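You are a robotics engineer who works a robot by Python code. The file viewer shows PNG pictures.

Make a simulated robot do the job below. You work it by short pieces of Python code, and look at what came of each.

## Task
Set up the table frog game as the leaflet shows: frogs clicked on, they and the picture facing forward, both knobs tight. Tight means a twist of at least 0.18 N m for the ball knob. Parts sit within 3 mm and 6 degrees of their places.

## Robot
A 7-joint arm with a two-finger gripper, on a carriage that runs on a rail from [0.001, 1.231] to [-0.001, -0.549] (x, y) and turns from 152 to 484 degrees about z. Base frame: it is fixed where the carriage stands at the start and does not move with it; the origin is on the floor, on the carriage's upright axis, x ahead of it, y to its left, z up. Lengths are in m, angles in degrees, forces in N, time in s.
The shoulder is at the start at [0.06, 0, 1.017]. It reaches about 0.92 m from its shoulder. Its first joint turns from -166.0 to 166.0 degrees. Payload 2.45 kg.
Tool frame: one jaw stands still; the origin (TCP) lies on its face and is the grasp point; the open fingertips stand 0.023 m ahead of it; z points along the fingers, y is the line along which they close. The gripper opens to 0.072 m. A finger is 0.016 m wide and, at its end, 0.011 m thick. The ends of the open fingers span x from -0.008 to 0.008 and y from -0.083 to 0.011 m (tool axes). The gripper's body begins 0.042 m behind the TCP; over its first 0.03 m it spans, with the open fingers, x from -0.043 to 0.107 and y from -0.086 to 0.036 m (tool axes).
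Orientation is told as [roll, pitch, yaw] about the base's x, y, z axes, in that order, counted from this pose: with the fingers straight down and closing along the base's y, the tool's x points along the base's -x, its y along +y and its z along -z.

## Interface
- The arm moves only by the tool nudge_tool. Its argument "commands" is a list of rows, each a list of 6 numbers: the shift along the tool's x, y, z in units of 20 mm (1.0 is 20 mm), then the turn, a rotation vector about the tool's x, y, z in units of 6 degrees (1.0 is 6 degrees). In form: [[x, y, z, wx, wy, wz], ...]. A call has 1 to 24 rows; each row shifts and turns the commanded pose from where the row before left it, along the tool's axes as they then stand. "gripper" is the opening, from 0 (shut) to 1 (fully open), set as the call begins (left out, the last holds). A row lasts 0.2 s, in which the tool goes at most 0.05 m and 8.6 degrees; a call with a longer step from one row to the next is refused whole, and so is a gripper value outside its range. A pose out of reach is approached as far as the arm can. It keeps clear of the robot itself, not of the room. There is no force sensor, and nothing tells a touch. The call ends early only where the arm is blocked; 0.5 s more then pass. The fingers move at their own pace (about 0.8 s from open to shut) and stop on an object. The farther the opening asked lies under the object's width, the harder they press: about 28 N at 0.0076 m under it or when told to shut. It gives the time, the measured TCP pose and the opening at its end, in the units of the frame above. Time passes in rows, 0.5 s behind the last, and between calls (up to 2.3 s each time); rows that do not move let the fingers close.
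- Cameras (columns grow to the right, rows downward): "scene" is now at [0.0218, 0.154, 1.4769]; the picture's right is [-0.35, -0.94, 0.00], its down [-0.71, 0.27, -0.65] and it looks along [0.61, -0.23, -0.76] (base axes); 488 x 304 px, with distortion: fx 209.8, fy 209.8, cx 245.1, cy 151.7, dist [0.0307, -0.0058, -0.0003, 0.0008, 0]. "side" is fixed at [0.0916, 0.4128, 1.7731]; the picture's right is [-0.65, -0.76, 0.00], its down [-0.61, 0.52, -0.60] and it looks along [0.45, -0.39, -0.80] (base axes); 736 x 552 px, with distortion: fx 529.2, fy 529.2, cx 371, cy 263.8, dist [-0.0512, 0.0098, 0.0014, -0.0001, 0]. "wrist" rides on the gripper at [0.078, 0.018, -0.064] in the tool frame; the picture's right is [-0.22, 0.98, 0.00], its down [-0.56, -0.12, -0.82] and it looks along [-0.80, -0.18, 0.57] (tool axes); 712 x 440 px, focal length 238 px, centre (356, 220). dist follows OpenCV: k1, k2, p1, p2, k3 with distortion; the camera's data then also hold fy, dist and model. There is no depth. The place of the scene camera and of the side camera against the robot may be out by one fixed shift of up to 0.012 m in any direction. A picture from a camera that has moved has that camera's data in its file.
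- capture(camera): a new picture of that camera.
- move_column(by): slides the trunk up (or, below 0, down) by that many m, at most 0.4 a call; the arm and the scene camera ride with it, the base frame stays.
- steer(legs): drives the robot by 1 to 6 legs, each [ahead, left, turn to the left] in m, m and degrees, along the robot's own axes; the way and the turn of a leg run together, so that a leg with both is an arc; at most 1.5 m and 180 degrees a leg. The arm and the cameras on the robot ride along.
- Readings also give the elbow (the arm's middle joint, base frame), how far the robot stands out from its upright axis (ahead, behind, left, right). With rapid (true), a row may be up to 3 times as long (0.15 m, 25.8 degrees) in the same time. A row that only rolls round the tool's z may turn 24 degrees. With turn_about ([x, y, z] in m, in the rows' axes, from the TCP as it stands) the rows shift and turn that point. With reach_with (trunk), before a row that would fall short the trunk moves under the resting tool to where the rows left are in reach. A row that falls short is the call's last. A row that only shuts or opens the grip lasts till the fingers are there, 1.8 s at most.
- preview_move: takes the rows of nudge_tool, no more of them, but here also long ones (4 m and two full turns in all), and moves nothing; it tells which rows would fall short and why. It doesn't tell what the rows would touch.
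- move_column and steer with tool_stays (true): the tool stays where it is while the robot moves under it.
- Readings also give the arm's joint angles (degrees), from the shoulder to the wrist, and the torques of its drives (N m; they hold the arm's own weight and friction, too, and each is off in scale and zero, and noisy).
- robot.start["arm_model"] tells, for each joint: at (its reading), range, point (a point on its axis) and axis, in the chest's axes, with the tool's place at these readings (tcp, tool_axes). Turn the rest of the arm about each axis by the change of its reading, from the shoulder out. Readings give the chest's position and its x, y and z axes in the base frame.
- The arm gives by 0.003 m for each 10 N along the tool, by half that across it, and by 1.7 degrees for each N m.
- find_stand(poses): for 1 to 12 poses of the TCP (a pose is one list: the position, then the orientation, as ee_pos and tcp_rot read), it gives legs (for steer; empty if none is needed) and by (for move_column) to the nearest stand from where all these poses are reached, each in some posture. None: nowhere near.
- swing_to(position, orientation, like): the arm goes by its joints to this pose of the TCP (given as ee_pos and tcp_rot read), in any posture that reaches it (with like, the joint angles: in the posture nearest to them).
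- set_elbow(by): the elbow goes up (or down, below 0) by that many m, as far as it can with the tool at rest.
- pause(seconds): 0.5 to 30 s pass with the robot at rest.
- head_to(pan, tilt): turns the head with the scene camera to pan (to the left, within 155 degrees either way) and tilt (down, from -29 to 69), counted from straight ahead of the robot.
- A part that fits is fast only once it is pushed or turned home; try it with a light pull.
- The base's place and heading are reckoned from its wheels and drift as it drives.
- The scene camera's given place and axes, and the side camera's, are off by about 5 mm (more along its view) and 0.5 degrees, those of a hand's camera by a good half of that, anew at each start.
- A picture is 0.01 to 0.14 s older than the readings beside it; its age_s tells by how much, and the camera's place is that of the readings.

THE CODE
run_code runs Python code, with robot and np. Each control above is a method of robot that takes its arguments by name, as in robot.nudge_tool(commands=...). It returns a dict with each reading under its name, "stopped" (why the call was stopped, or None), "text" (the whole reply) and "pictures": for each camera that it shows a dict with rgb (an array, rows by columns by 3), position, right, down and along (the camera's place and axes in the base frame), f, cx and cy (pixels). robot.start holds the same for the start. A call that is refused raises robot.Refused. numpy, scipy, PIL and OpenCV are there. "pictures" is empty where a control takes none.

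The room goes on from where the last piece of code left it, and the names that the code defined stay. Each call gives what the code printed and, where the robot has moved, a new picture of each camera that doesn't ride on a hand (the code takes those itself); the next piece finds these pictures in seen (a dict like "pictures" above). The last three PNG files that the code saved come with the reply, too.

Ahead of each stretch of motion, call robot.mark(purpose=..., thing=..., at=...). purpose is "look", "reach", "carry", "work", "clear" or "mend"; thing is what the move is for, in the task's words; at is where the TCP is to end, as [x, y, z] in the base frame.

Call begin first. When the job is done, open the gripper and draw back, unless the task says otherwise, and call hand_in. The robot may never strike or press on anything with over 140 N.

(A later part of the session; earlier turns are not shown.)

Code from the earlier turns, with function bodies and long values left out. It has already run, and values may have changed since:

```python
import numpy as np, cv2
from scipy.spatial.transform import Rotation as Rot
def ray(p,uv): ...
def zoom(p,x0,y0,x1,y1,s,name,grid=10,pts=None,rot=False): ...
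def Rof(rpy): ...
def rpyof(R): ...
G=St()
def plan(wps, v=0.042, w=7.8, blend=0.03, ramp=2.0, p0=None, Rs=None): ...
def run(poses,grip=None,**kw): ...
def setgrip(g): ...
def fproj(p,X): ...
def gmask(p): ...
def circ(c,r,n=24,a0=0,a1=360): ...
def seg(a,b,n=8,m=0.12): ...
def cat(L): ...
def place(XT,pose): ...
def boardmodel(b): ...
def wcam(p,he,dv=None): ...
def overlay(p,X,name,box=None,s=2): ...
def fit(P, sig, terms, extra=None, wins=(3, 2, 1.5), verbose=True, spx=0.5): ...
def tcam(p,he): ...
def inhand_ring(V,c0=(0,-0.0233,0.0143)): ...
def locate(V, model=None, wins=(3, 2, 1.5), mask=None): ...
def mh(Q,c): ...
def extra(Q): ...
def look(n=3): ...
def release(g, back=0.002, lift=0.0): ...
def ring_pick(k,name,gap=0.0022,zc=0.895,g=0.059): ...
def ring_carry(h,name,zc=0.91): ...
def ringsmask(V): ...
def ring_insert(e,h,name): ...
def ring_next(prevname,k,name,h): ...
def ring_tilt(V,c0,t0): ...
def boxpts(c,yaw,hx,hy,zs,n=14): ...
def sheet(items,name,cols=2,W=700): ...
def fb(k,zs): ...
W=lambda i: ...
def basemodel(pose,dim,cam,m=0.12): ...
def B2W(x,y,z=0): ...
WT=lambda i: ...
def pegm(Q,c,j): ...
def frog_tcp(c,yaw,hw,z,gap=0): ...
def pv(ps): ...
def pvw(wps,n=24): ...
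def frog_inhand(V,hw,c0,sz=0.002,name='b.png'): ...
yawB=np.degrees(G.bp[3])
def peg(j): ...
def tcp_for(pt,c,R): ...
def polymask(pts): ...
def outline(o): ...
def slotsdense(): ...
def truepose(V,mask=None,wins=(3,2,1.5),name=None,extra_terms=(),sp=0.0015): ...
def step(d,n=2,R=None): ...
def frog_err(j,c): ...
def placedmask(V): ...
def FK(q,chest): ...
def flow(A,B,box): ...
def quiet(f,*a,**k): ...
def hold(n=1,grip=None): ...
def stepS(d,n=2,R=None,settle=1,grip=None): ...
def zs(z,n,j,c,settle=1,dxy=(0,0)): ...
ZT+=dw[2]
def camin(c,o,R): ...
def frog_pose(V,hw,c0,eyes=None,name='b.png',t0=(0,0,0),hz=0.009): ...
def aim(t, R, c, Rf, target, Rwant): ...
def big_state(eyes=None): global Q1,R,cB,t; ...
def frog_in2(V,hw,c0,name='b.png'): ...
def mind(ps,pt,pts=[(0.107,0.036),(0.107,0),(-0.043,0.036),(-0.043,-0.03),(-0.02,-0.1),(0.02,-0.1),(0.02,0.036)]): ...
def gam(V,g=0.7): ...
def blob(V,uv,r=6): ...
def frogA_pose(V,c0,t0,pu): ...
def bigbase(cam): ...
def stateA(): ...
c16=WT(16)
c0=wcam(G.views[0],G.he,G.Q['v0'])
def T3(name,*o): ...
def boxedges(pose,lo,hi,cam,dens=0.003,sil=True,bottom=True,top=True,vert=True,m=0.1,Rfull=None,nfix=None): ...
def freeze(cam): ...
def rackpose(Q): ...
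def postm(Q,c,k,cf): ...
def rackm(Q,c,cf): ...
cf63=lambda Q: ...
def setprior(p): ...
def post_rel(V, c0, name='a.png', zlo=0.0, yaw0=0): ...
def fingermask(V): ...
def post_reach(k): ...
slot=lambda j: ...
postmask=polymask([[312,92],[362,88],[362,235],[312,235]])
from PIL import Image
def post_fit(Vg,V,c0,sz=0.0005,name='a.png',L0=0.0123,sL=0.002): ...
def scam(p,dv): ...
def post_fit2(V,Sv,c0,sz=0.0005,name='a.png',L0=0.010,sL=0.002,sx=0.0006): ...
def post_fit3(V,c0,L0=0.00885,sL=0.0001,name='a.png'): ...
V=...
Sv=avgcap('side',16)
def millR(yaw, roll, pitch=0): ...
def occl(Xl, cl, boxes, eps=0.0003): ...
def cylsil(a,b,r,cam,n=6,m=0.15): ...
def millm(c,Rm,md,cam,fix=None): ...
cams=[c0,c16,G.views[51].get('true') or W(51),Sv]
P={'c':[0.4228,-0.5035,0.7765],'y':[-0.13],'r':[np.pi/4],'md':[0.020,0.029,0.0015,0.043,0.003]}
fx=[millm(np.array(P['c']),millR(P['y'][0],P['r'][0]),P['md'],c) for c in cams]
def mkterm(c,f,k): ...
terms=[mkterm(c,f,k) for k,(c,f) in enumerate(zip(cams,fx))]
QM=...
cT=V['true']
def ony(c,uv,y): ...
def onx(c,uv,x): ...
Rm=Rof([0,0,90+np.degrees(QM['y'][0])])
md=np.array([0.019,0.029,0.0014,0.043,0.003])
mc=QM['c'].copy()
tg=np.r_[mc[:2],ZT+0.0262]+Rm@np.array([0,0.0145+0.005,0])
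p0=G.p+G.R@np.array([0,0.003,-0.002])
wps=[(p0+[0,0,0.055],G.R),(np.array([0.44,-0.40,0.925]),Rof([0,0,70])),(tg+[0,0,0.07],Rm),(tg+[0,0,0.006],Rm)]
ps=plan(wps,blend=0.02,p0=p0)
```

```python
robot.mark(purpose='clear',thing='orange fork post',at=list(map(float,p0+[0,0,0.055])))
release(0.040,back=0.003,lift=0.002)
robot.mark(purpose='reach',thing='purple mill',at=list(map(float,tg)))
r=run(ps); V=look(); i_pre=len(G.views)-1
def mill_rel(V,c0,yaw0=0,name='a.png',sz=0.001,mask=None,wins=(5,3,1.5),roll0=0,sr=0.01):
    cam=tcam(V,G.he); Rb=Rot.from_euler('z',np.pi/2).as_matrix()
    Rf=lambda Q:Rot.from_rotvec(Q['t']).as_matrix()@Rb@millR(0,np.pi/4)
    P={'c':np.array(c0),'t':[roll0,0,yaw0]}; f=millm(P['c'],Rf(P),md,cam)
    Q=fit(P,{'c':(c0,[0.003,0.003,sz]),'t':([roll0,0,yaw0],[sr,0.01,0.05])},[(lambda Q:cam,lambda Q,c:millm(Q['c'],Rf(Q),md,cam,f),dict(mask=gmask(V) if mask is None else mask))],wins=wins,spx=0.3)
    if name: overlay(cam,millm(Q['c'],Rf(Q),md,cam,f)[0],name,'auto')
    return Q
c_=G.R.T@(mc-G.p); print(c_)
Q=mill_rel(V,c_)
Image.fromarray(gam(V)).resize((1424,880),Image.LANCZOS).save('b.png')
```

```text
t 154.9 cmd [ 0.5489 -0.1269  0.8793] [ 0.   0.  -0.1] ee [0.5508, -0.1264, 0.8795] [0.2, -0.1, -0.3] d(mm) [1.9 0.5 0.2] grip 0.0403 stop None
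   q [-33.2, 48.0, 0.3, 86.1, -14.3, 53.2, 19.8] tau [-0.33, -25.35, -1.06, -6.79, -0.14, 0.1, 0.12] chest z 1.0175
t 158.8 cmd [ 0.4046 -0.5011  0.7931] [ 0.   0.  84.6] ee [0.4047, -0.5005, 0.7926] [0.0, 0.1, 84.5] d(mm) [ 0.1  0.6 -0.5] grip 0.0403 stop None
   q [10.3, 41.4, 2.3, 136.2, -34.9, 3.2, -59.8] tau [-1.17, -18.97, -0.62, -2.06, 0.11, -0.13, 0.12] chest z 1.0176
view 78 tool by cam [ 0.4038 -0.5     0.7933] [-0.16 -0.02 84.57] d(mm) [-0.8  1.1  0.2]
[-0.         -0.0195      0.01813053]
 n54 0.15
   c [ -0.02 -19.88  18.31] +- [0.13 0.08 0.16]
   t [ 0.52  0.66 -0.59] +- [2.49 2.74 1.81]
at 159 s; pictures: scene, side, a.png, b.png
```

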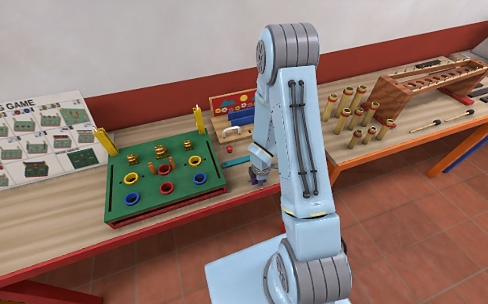

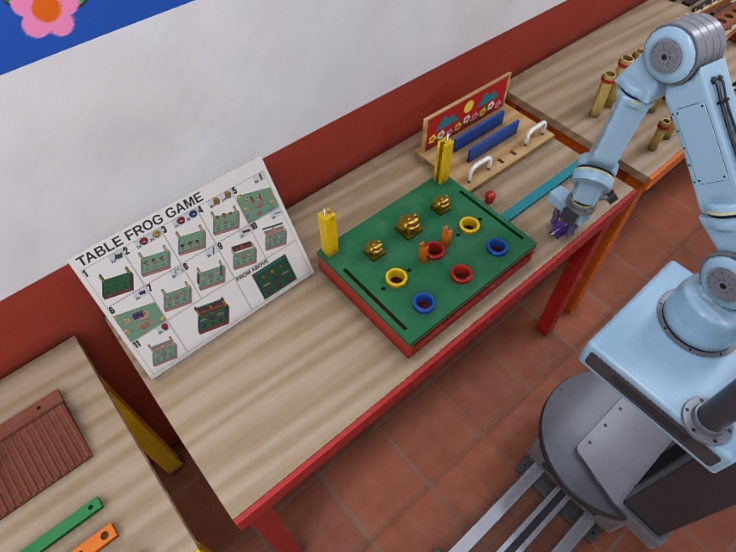

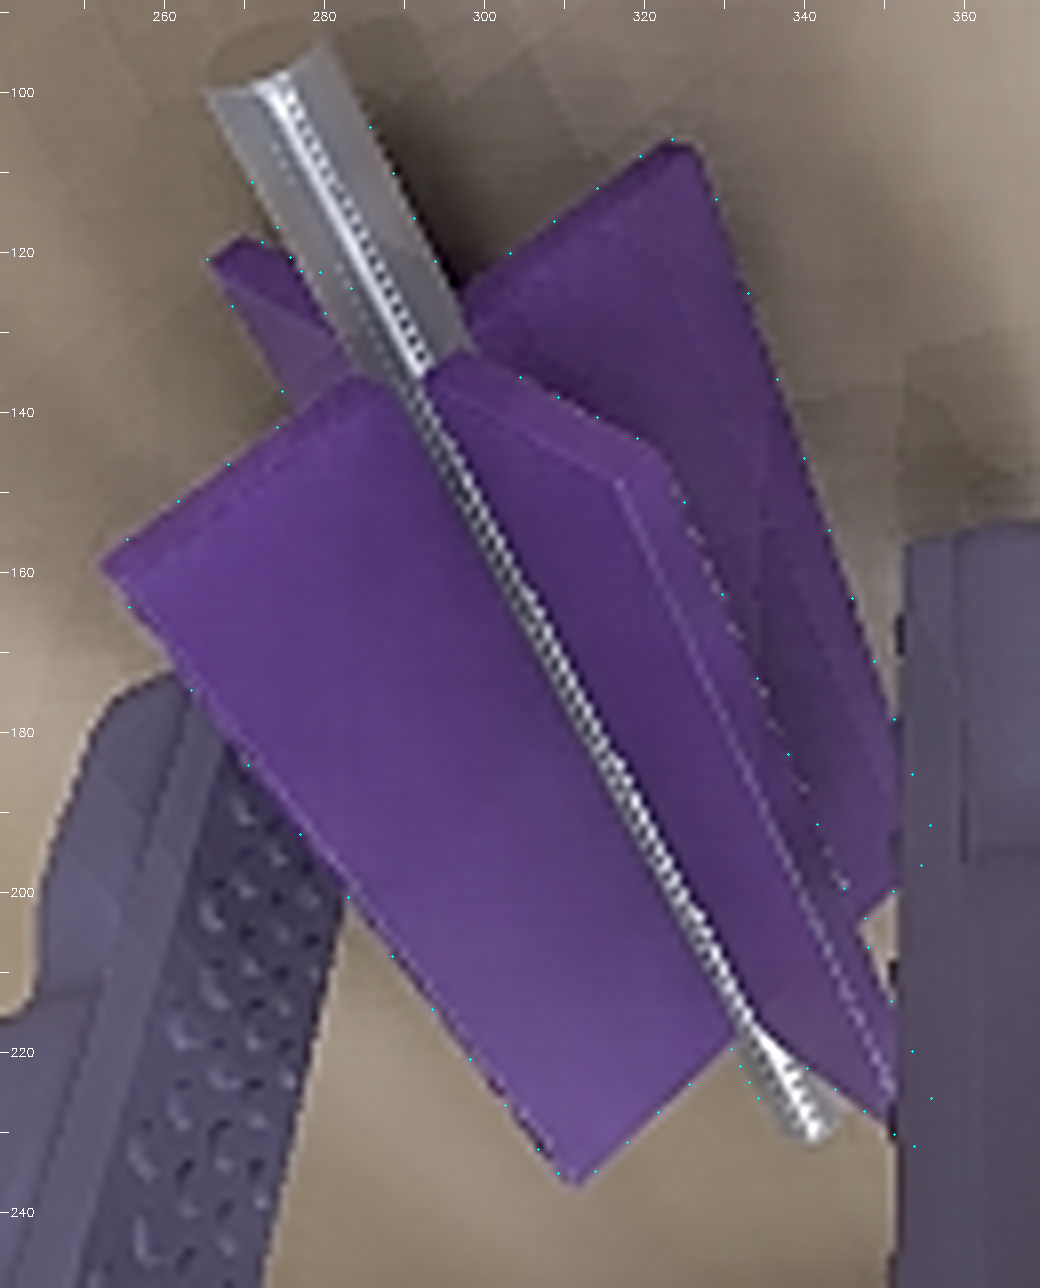

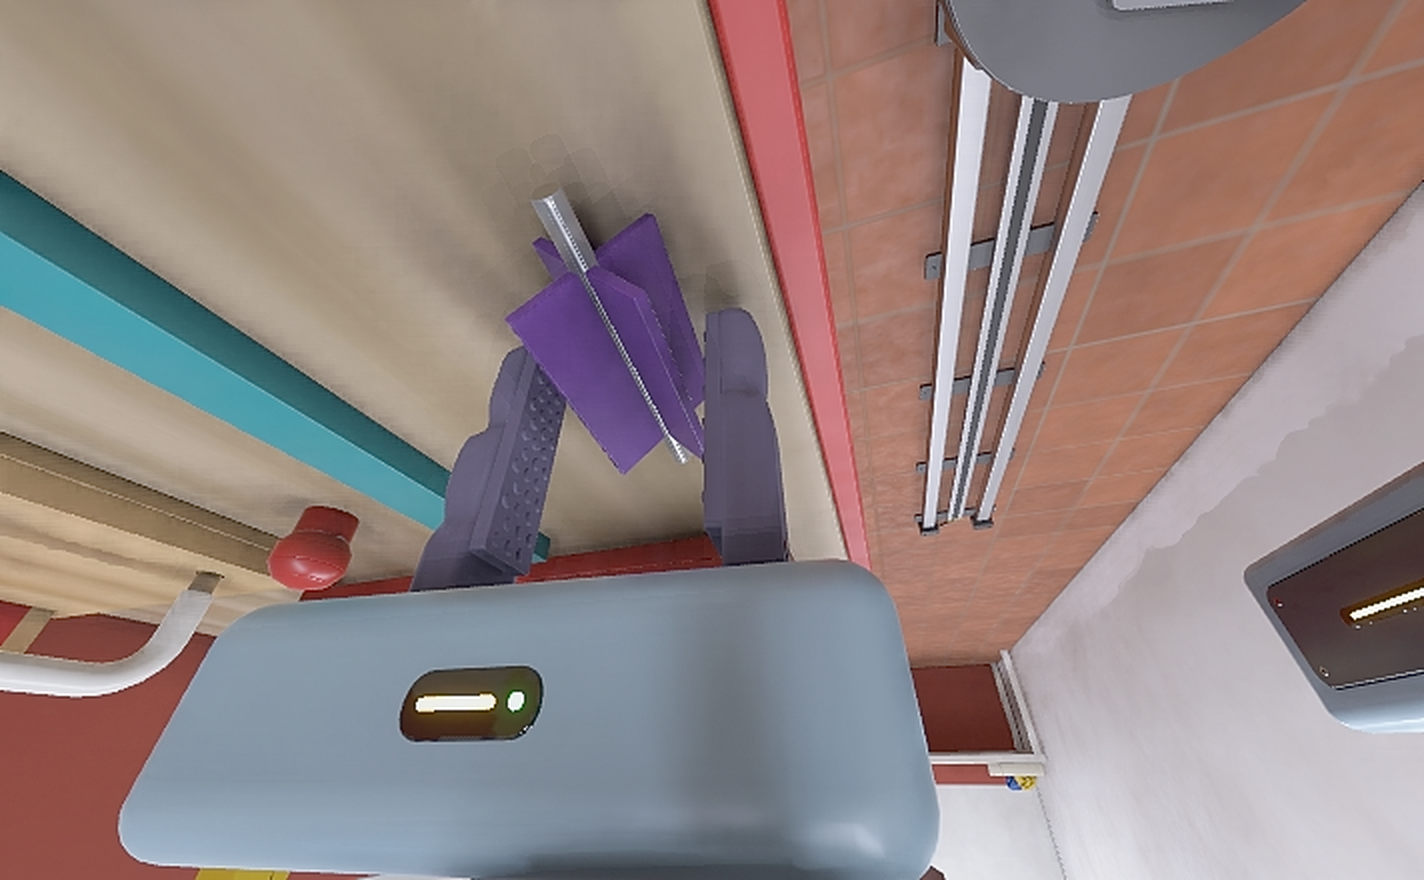

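```python
d=G.R@np.array([0,-0.0051,0.0063]); stepS(d,2,settle=0); setgrip(0.020); V=look(); i_g=len(G.views)-1
Q=mill_rel(V,[0,-0.0145,0.012])
```

```text
t 159.5 cmd [ 0.4097 -0.5016  0.7868] [ 0.   0.  84.6] ee [0.4102, -0.4998, 0.7876] [0.0, 0.1, 84.5] d(mm) [0.5 1.8 0.8] grip 0.0403 stop None
   q [10.1, 42.4, 2.3, 135.2, -34.9, 3.2, -59.7] tau [-1.04, -19.35, -0.49, -1.7, 0.01, -0.21, 0.09] chest z 1.0176
t 160.6 cmd [ 0.4097 -0.5016  0.7868] [ 0.   0.  84.6] ee [0.41, -0.5002, 0.7877] [-0.1, 0.1, 84.5] d(mm) [0.3 1.4 0.9] grip 0.0277 stop None
   q [10.2, 42.4, 2.2, 135.2, -34.9, 3.1, -59.7] tau [-0.66, -19.11, -0.6, -1.77, -0.03, -0.13, 0.09] chest z 1.0176
view 79 tool by cam [ 0.4101 -0.5005  0.7873] [-0.29  0.07 84.68] d(mm) [0.4 1.1 0.5]
 n39 0.10
   c [ -0.64 -14.32  12.95] +- [0.15 0.08 0.18]
   t [ 0.09 -0.66  3.46] +- [2.78 2.85 1.93]
at 161 s; pictures: scene, side, a.png
```

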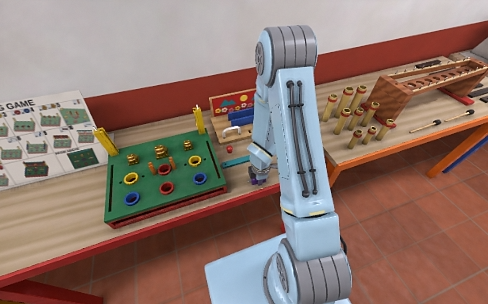

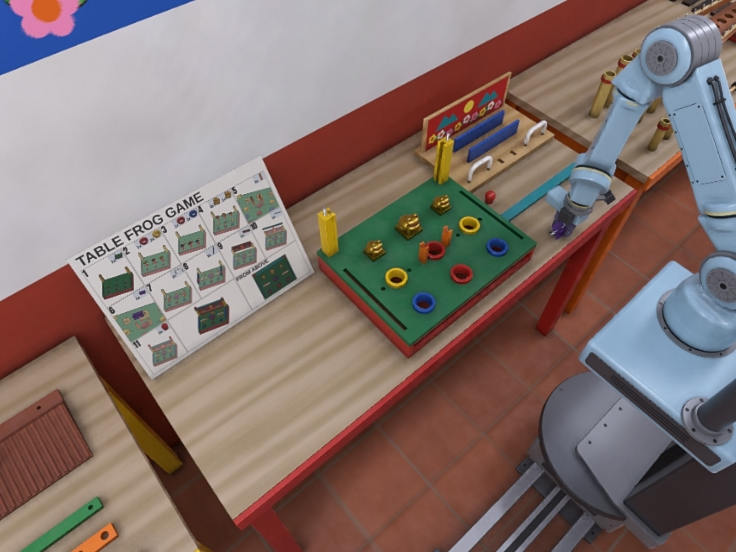

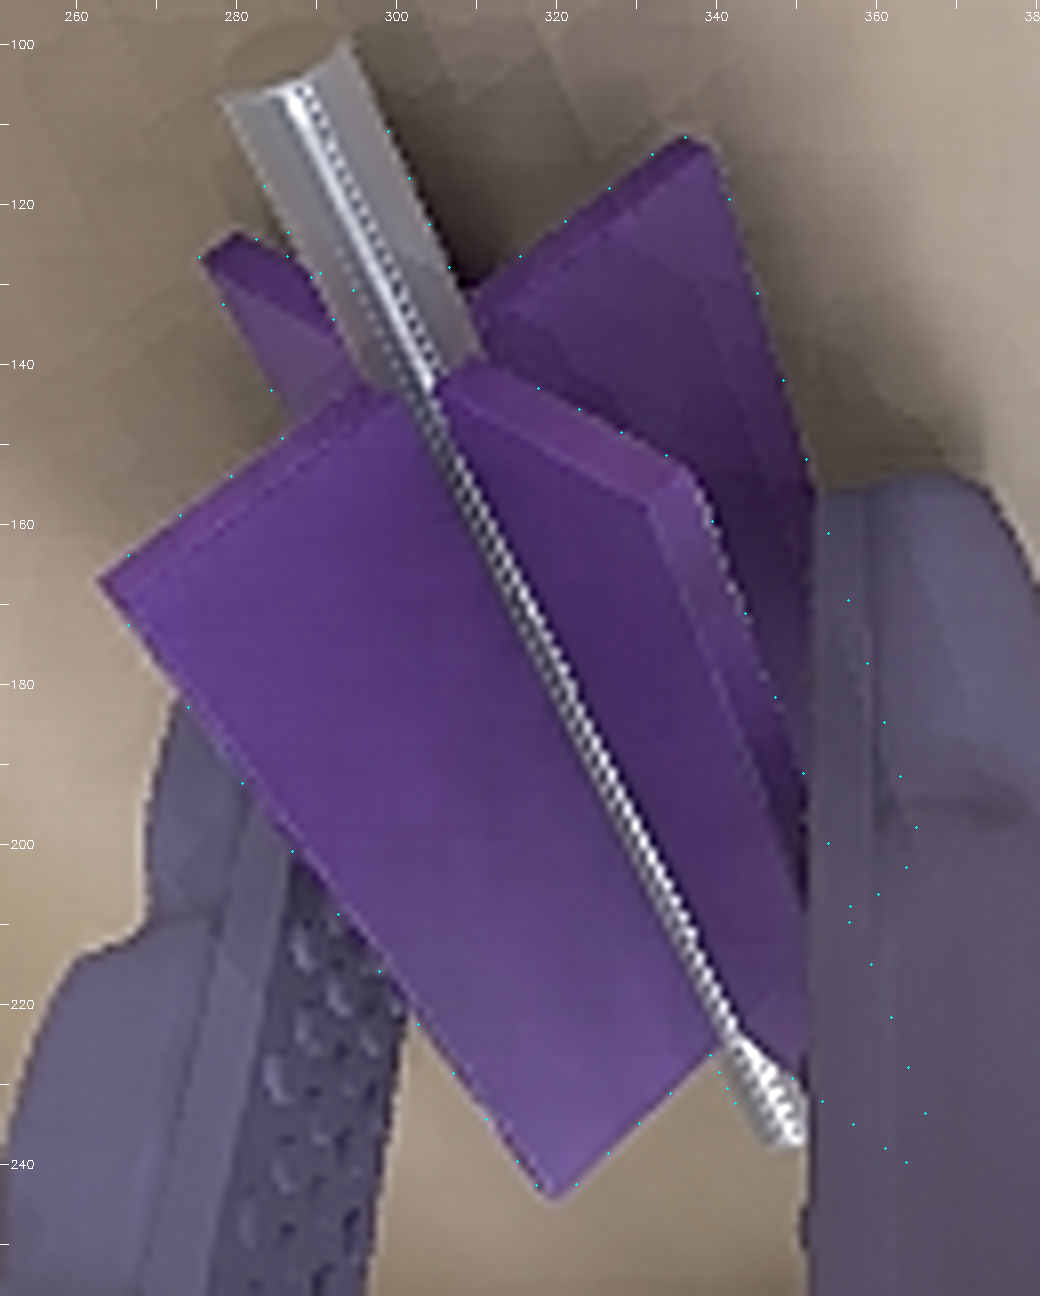

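```python
cm=Q['c'].copy(); R90=Rof([0,0,90+yawB]); tg=tcp_for(B2W(0,0,0.0725),cm,R90)
wps=[(G.p+[0,0,0.11],G.R),(np.array([0.48,-0.26,0.935]),R90),(np.r_[tg[:2],0.935],R90),(tg,R90)]
ps=plan(wps,blend=0.035,v=0.038); print(len(ps),np.array([np.r_[p,rpyof(R_)[2]] for p,R_ in ps]).round(3).tolist())
robot.mark(purpose='carry',thing='purple mill',at=list(map(float,tcp_for(B2W(0,0,0.045),cm,R90))))
r=run(ps+[ps[-1]]); V=look()
Q=mill_rel(V,cm)
millmask=polymask([[272,105],[296,90],[345,105],[360,160],[360,245],[318,252],[256,168]])
t,R=truepose(V,millmask|ringsmask(V)|placedmask(V),name='b.png')
print('mill-target mm',((t+R@Q['c']-B2W(0,0,0.045))*1e3).round(2))
```

```text
15 [[0.41, -0.502, 0.797, 84.645], [0.41, -0.502, 0.821, 84.645], [0.41, -0.502, 0.859, 84.645], [0.412, -0.493, 0.89, 84.656], [0.42, -0.465, 0.903, 85.446], [0.431, -0.428, 0.908, 86.237], [0.442, -0.392, 0.914, 87.028], [0.452, -0.356, 0.92, 87.819], [0.463, -0.32, 0.926, 88.609], [0.473, -0.283, 0.931, 89.4], [0.488, -0.249, 0.935, 89.906], [0.507, -0.216, 0.935, 89.906], [0.526, -0.186, 0.934, 89.906], [0.535, -0.171, 0.926, 89.906], [0.535, -0.171, 0.916, 89.906]]
t 164.0 cmd [ 0.5351 -0.1707  0.9157] [ 0.   0.  89.9] ee [0.5366, -0.1704, 0.9166] [0.0, -0.3, 89.8] d(mm) [1.5 0.3 0.9] grip 0.0277 stop None
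   q [-14.5, 43.1, 24.2, 93.9, -36.6, 55.4, -56.7] tau [-0.62, -24.1, 1.98, -6.63, -0.08, -0.16, 0.12] chest z 1.0176
view 80 tool by cam [ 0.5357 -0.1696  0.9175] [-0.04 -0.45 89.83] d(mm) [0.6 1.1 1.9]
 n41 0.15
   c [ -0.63 -14.28  13.03] +- [0.16 0.09 0.2 ]
   t [0.82 0.3  2.1 ] +- [2.78 3.06 2.02]
holes n21 0.09 | outl n26 0.04 | slots n25 0.12
   v [ 1.02 -0.01 -0.41  0.21 -0.16 -0.82] +- [0.44 0.79 0.21 1.53 1.88 1.36]
true tool [ 0.5363 -0.171   0.9162] [-0.03 -0.31 89.79] err vs cmd mm [ 1.18 -0.21  0.58]
mill-target mm [ 1.15 -0.18 28.01]
at 164 s; pictures: scene, side, a.png, b.png
```

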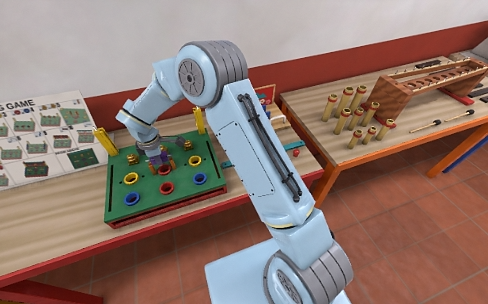

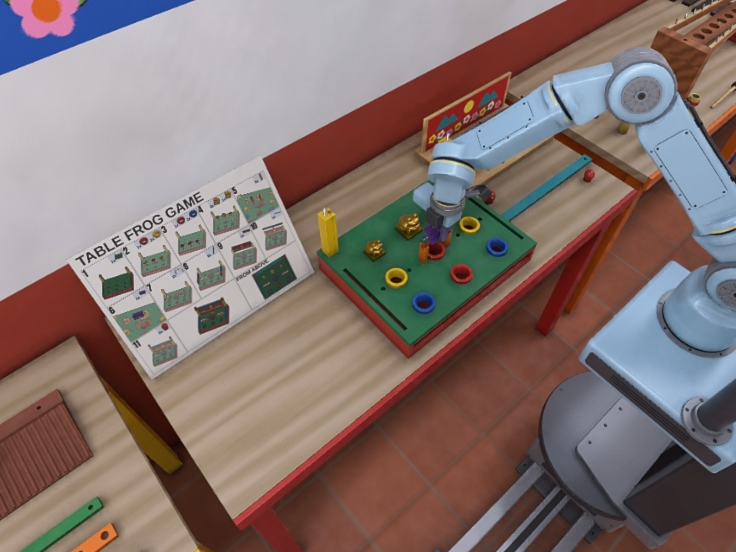

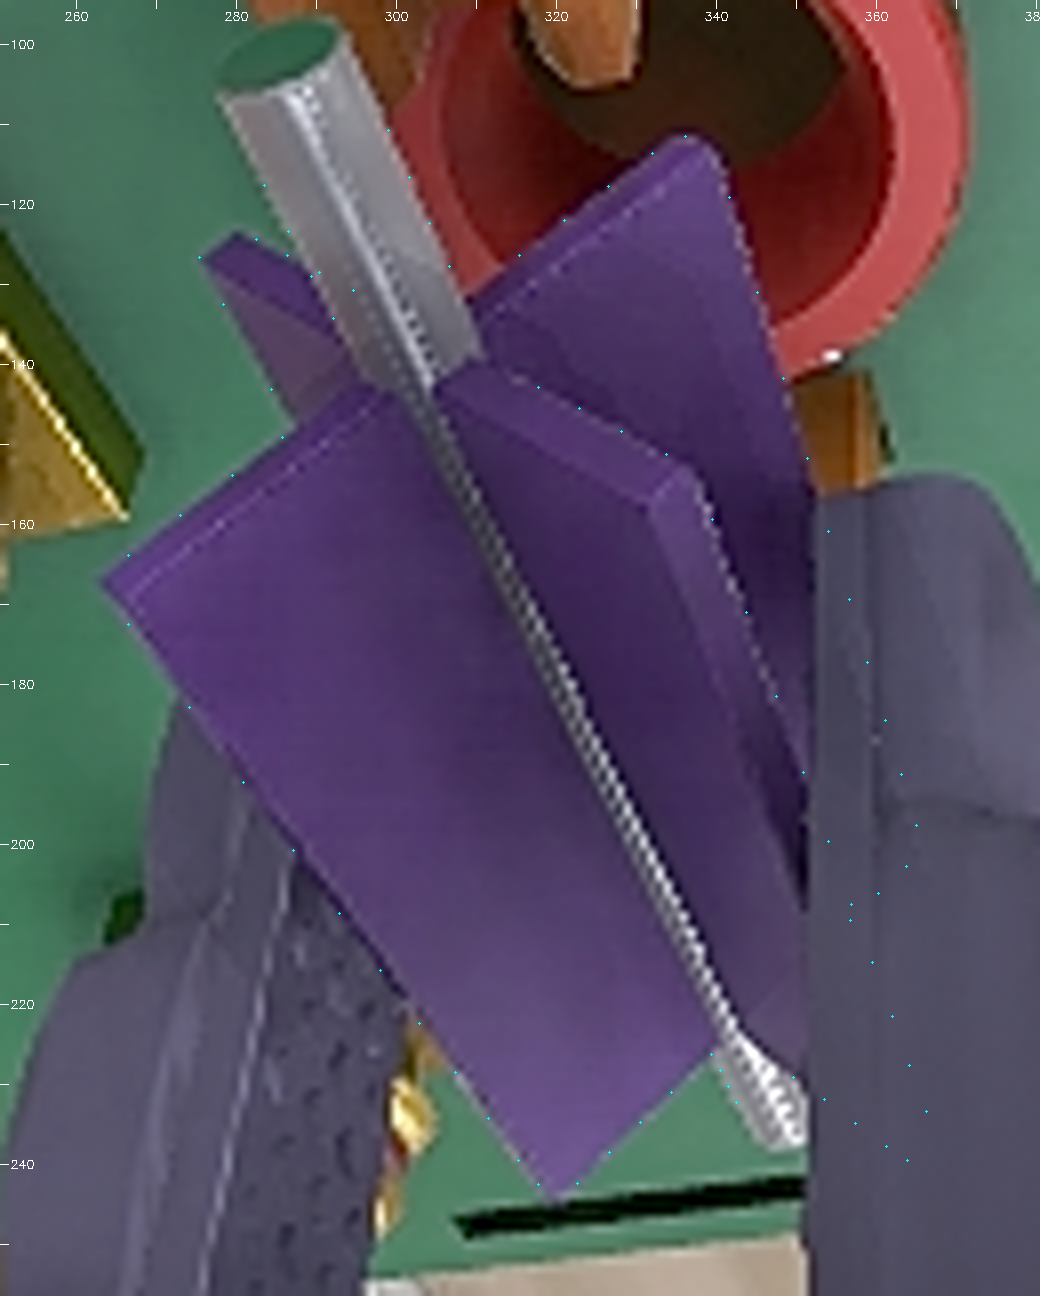

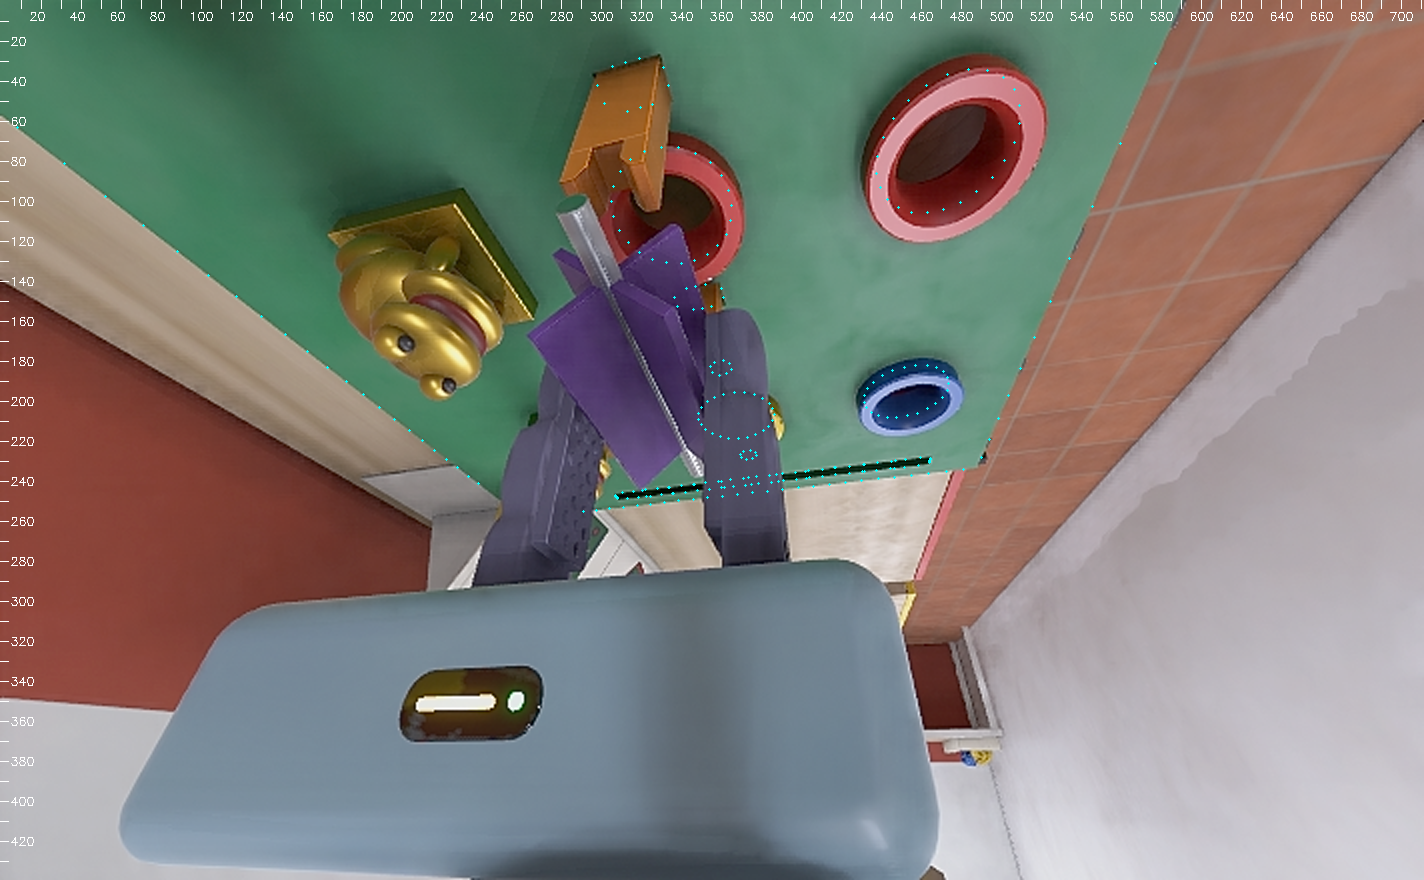

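```python
print(len(G.placed),[np.round(h,4) for h in G.placed]); print(G.boxes)
def ringm(Q,k,cam):
    c=np.r_[Q['rc'][2*k:2*k+2],G.bp[2]+Q['rd'][2]]
    return cat([circ(c,Q['rd'][0],32),circ(c,Q['rd'][1],24)])
QG={'rc':np.array([h[:2] for h in G.placed]).ravel(),'rd':np.array([0.0235,0.0165,0.0105])}
held={i:postmask for i in range(66,78)}
vs=[i for i in range(30,80) if 'true' in G.views[i]]; print(vs)
cT=G.views[74]['true']; overlay(cT,np.vstack([ringm(QG,k,cT)[0] for k in range(6)]),'a.png',(80,0,560,220),3)
```

```text
6 [array([ 0.5496, -0.055 ,  0.8302]), array([ 0.5494, -0.1701,  0.8302]), array([ 0.5493, -0.2852,  0.8302]), array([ 0.4644, -0.2851,  0.8302]), array([ 0.4648, -0.0549,  0.8302]), array([ 0.4646, -0.17  ,  0.8302])]
[(0.085, -0.105, 0.022, 0.02, 0, 0.05), (0.085, 0, 0.028, 0.025, 0, 0.06), (0.085, 0.105, 0.022, 0.02, 0, 0.05), (0, -0.036, 0.01, 0.006, 0, 0.056), (0, 0.036, 0.01, 0.006, 0, 0.056)]
[30, 31, 32, 33, 34, 35, 36, 37, 38, 39, 40, 41, 42, 43, 44, 45, 46, 47, 48, 51, 52, 53, 54, 55, 58, 59, 60, 61, 62, 63, 66, 67, 68, 69, 70, 71, 74, 75, 76, 77]
at 164 s; pictures: a.png
```

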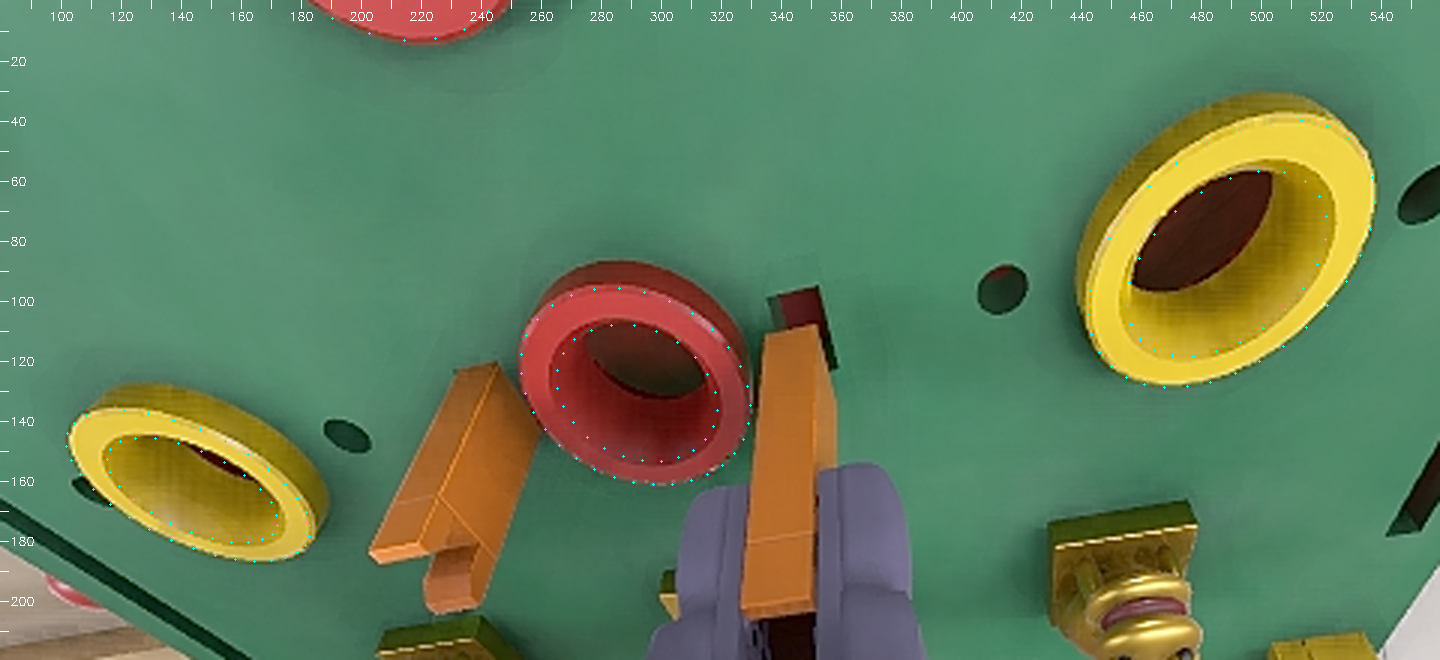

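```python
def ringm(Q,k,cam):
    c=np.r_[Q['rc'][2*k:2*k+2],G.bp[2]]; r,h=Q['rd']; v=np.array(cam['position'])-G.placed[k]; a=np.degrees(np.arctan2(v[1],v[0]))
    return cat([circ(c,r,14,a-70,a+70),circ(c+[0,0,h],r,16,a+100,a+260)])
RCH=[[1,0,0],[1,-1,0],[1,0,0],[0,-1,1],[0,-1,1],[1,-1,0]]
QG['rd']=np.array([0.0235,0.0105]); terms=[]
for i in [33,37,41,44,51,58,63,66,71,74,77]:
    v=G.views[i]; c=v['true']; m=gmask(v)|(postmask if i>=66 else False)|(placedmask(v) if i>=74 else False)
    for k in range(6):
        uv=fproj(c,ringm(QG,k,c)[0]); d=(G.placed[k]-c['position'])@c['along']
        if d>0.04 and ((uv>4)&(uv<[708,436])).all(1).sum()>8: terms.append(((lambda c:lambda Q:c)(c),(lambda k:lambda Q,c:ringm(Q,k,c))(k),dict(mask=m,chan=RCH[k],name='%d/%d'%(i,k))))
QG=fit(QG,{'rc':(QG['rc'],0.0004),'rd':(QG['rd'],0.001)},terms,wins=(2,1.5))
print(((QG['rc'].reshape(6,2)-np.array(G.placed)[:,:2])*1e3).round(2))
def truepose2(V,held=None,name=None,wins=(3,2,1.5),extra_terms=(),sp=0.0015):
    m0=gmask(V)|placedmask(V); m0=m0 if held is None else m0|held; cf=lambda Q:wcam(V,G.he,Q['v']); c0=wcam(V,G.he); m=m0|ringsmask(V)
    XT=place(boardmodel(G.b),G.bp); SD=slotsdense(); OL=outline(G.o)
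    terms=[(cf,lambda Q,c:XT,dict(chan=[0,1,0],mask=m,name='holes')),(cf,lambda Q,c:OL,dict(chan=[-1,1,0],mask=m,name='outl',w=0.7))]
    if SD is not None: terms.append((cf,lambda Q,c:SD,dict(chan=[0,1,0],mask=m,name='slots',w=0.7)))
    for k in range(6): terms.append((cf,(lambda PG:lambda Q,c:PG)(ringm(QG,k,c0)),dict(mask=m0,chan=RCH[k],name='r%d'%k,w=0.9)))
    for XTe,o in extra_terms: terms.append((cf,(lambda PG:lambda Q,c:PG)(XTe),o))
    Q=fit({'v':np.zeros(6)},{'v':(0,[sp]*3+[.0025]*3)},terms,wins=wins); c=cf(Q); t,R=c['tool']; V['true']=c
    print('true tool',t.round(4),rpyof(R).round(2),'err vs cmd mm',((t-G.p)*1e3).round(2))
    if name: overlay(c,np.vstack([tm[1](Q,c)[0] for tm in terms]),name)
    return t,R
t,R=truepose2(V,millmask)
print('mill-target mm',((t+R@Q['c']-B2W(0,0,0.045))*1e3).round(2))
```

```text
51/0 n4 0.28 | 51/1 n0 0.00 | 51/2 n28 0.18 | 51/3 n30 0.23 | 51/4 n8 0.05 | 51/5 n0 0.00 | 66/0 n22 0.08 | 66/1 n30 0.07 | 66/2 n30 0.06 | 71/0 n19 0.33 | 71/1 n26 0.10 | 71/2 n30 0.12 | 71/3 n9 0.10 | 74/0 n30 0.13 | 74/1 n15 0.19 | 74/2 n30 0.14 | 74/3 n8 0.15 | 77/0 n30 0.11 | 77/1 n15 0.15 | 77/2 n30 0.16
   rc [ 549.41  -55.07  549.55 -170.66  549.78 -285.43  463.79 -285.25  464.78  -54.95  464.59 -169.99] +- [0.06 0.05 0.06 0.06 0.06 0.07 0.07 0.1  0.37 0.3  0.4  0.4 ]
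   rd [23.73  9.6 ] +- [0.04 0.08]
[[-0.22 -0.07]
 [ 0.11 -0.53]
 [ 0.52 -0.18]
 [-0.61 -0.14]
 [ 0.   -0.08]
 [ 0.    0.  ]]
holes n21 0.14 | outl n25 0.13 | slots n26 0.14 | r0 n0 0.00 | r1 n10 0.42 | r2 n0 0.00 | r3 n0 0.00 | r4 n30 0.25 | r5 n28 0.24
   v [ 0.7  -0.81 -0.1   0.89 -0.48 -3.07] +- [0.19 0.16 0.16 0.98 1.15 1.01]
true tool [ 0.536  -0.1717  0.9165] [-0.04 -0.35 89.66] err vs cmd mm [ 0.85 -1.01  0.89]
mill-target mm [ 0.82 -1.   28.33]
at 164 s; pictures: none, as the robot has not moved
```

```python
cm=Q['c'].copy(); r=stepS([-0.0011,0.0007,-0.019],3,R=Rof([0,0.2,90+yawB+0.15]),settle=0); V=look()
Q=mill_rel(V,cm,name=None); t,R=truepose2(V,millmask)
print('mill-target mm',((t+R@Q['c']-B2W(0,0,0.045))*1e3).round(2))
zoom(gam(V),240,20,400,260,5,'a.png')
```

```text
t 164.9 cmd [ 0.534  -0.17    0.8967] [ 0.   0.2 90.1] ee [0.535, -0.1702, 0.8964] [0.2, 0.1, 89.7] d(mm) [ 1.  -0.2 -0.3] grip 0.0277 stop None
   q [-15.3, 44.8, 23.4, 94.5, -37.0, 53.4, -55.1] tau [-0.23, -24.07, 2.05, -6.41, -0.13, -0.13, 0.1] chest z 1.0176
view 81 tool by cam [ 0.5352 -0.1697  0.8978] [ 0.21  0.12 89.86] d(mm) [1.1 0.4 1.1]
 n40 0.12
   c [ -0.36 -14.22  12.59] +- [0.15 0.08 0.18]
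   t [1.15 0.7  5.18] +- [3.04 2.95 1.69]
holes n26 0.18 | outl n24 0.13 | slots n37 0.12 | r0 n0 0.00 | r1 n7 0.45 | r2 n0 0.00 | r3 n0 0.00 | r4 n29 0.25 | r5 n28 0.25
   v [-0.18  0.02  0.63 -0.27  0.15 -2.72] +- [0.15 0.15 0.15 0.82 0.95 0.99]
true tool [ 0.534  -0.1706  0.8976] [ 0.17  0.14 89.68] err vs cmd mm [ 0.   -0.61  0.94]
mill-target mm [-1.24 -0.28  9.75]
at 165 s; pictures: scene, side, a.png
```

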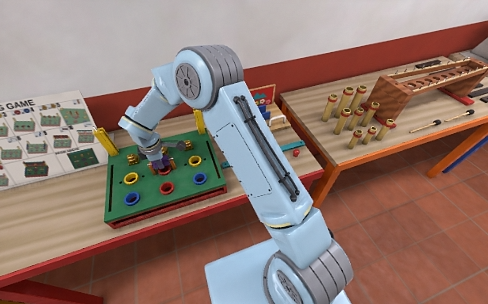

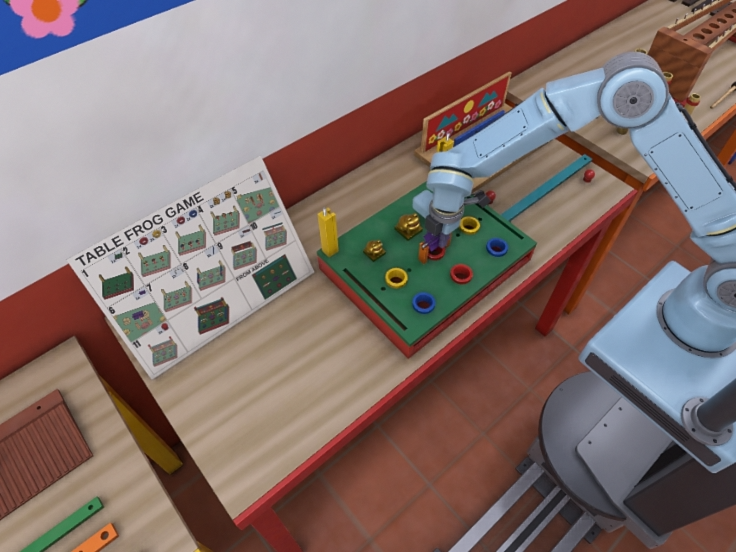

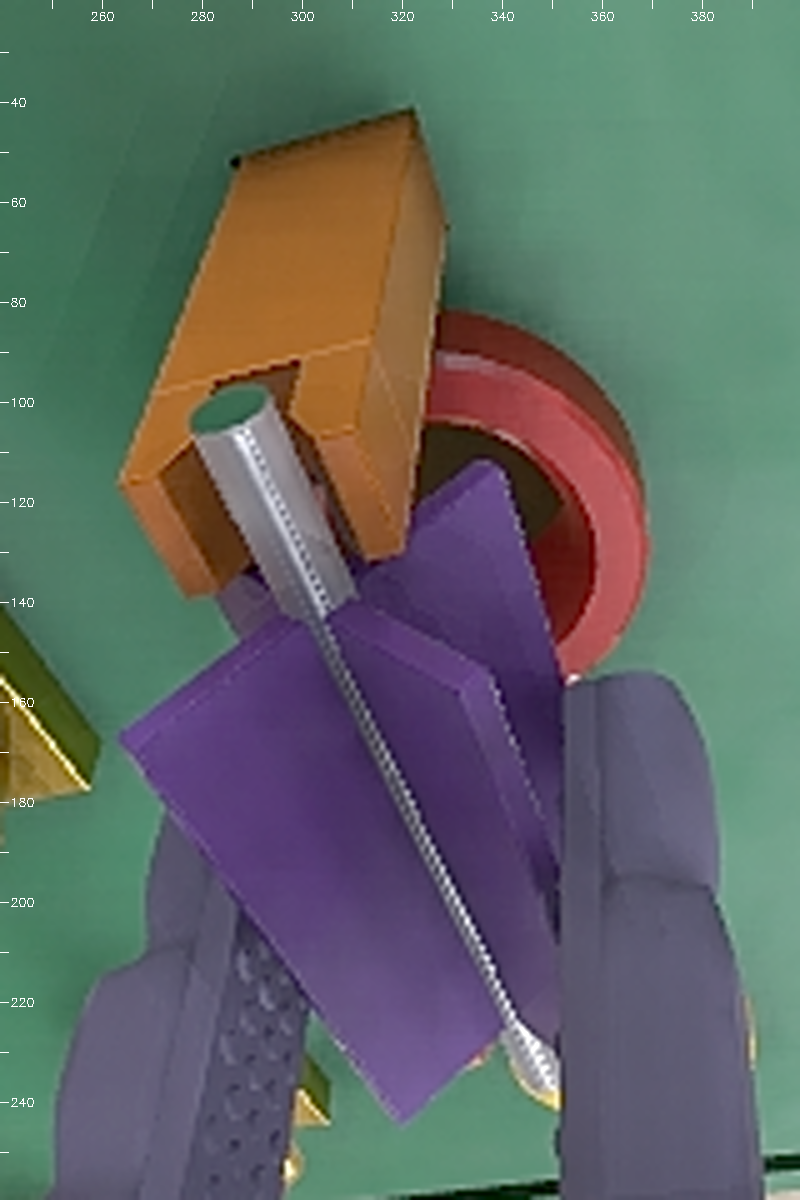

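```python
p=G.p.copy(); r=run([(p+[0.0006,0.0001,-0.003],G.R),(p+[0.0007,0.0001,-0.007],G.R),(p+[0.0007,0.0001,-0.0102],G.R)]); V=look()
Q=mill_rel(V,cm,name=None); t,R=truepose2(V,millmask)
print('mill-target mm',((t+R@Q['c']-B2W(0,0,0.045))*1e3).round(2))
zoom(gam(V),240,20,400,260,5,'a.png')
```

```text
t 165.7 cmd [ 0.5347 -0.1699  0.8865] [ 0.   0.2 90.1] ee [0.5357, -0.17, 0.8877] [0.1, 0.0, 89.7] d(mm) [ 1.  -0.1  1.2] grip 0.0277 stop None
   q [-15.4, 45.7, 23.0, 94.5, -37.1, 52.1, -54.5] tau [0.0, -23.85, 2.21, -5.66, -0.04, -0.13, 0.15] chest z 1.0176
view 82 tool by cam [ 0.5357 -0.1696  0.8866] [ 0.09  0.09 89.91] d(mm) [1.  0.3 0.2]
 n29 0.15
   c [ -0.37 -14.12  12.56] +- [0.19 0.1  0.23]
   t [-0.08  0.08  1.1 ] +- [3.35 3.78 3.  ]
holes n26 0.16 | outl n21 0.16 | slots n37 0.13 | r0 n0 0.00 | r1 n7 0.68 | r2 n0 0.00 | r3 n0 0.00 | r4 n30 0.22 | r5 n29 0.21
   v [ 0.5  -0.4   1.05 -0.81  0.2  -3.76] +- [0.15 0.15 0.15 0.83 0.95 1.05]
true tool [ 0.5354 -0.171   0.888 ] [ 0.09  0.12 89.64] err vs cmd mm [ 0.64 -1.01  1.56]
mill-target mm [ 0.01 -0.58  0.22]
at 166 s; pictures: scene, side, a.png
```

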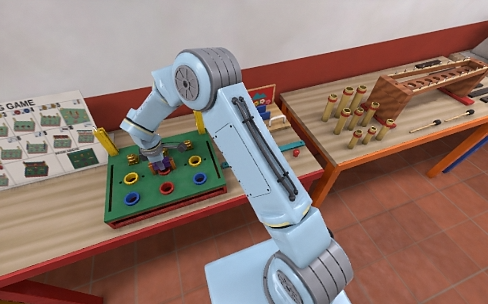

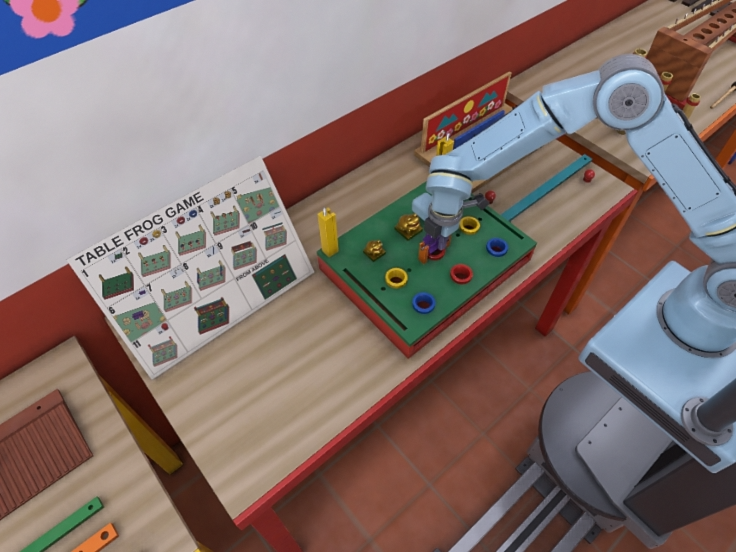

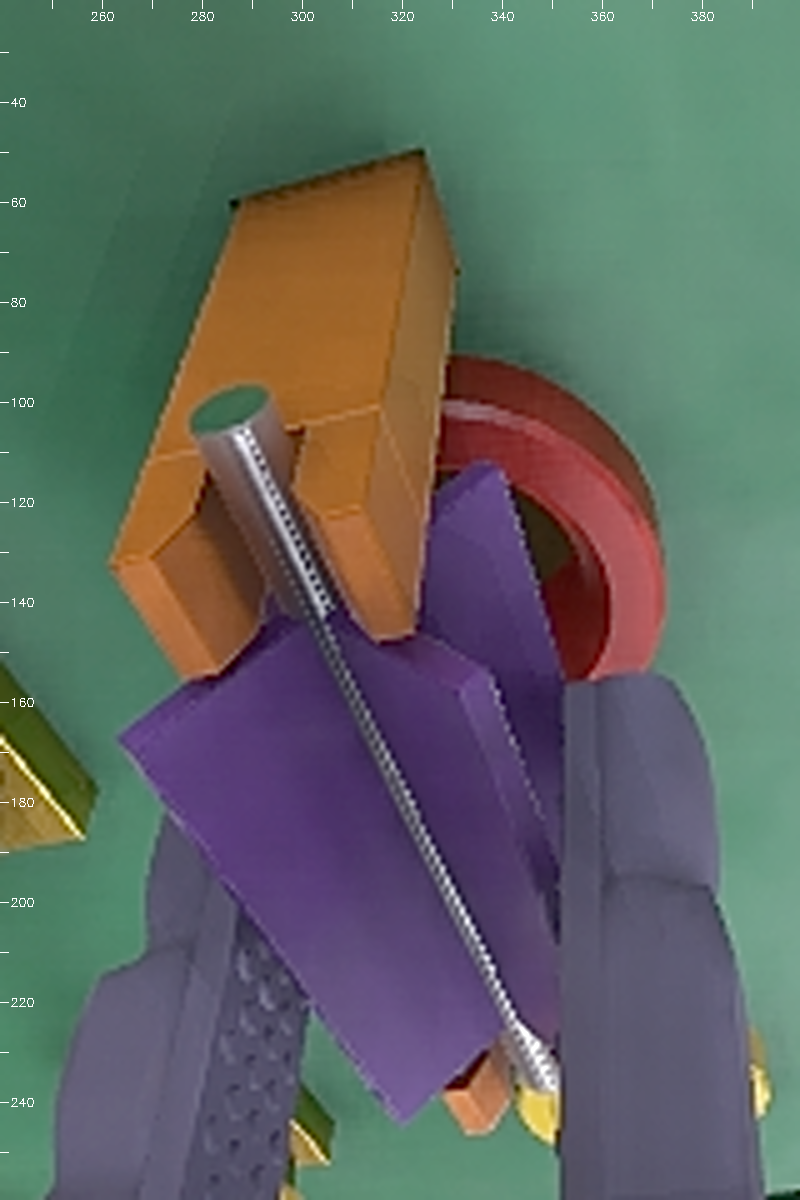

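```python
ims=[]
for i,pt in((63,[0.683,-0.478,0.80]),(66,[0.683,-0.478,0.80]),(64,[0.683,-0.478,0.80]),(72,[0.681,-0.71,0.80])):
    v=G.views[i]; c=v.get('true') or wcam(v,G.he); uv=fproj(c,pt)[0]; print(i,uv)
    hw=70 if i in(63,66) else 140; s=700//(2*hw) if hw==70 else 2.5
    x0=int(np.clip(uv[0]-hw,0,712-2*hw)); y0=int(np.clip(uv[1]-hw,0,440-2*hw))
    ims.append(zoom(gam(v),x0,y0,x0+2*hw,y0+2*hw,s,'a.png'))
Image.fromarray(np.vstack([np.hstack(ims[:2]),np.hstack(ims[2:])])).save('a.png')
Image.fromarray(gam(G.views[63])).resize((1424,880),Image.LANCZOS).save('b.png')
```

```text
63 [410.67737423 128.92192249]
66 [179.19540344 229.1750723 ]
64 [525.29309612 124.39743164]
72 [195.34965464 186.7823243 ]
at 166 s; pictures: a.png, b.png
```

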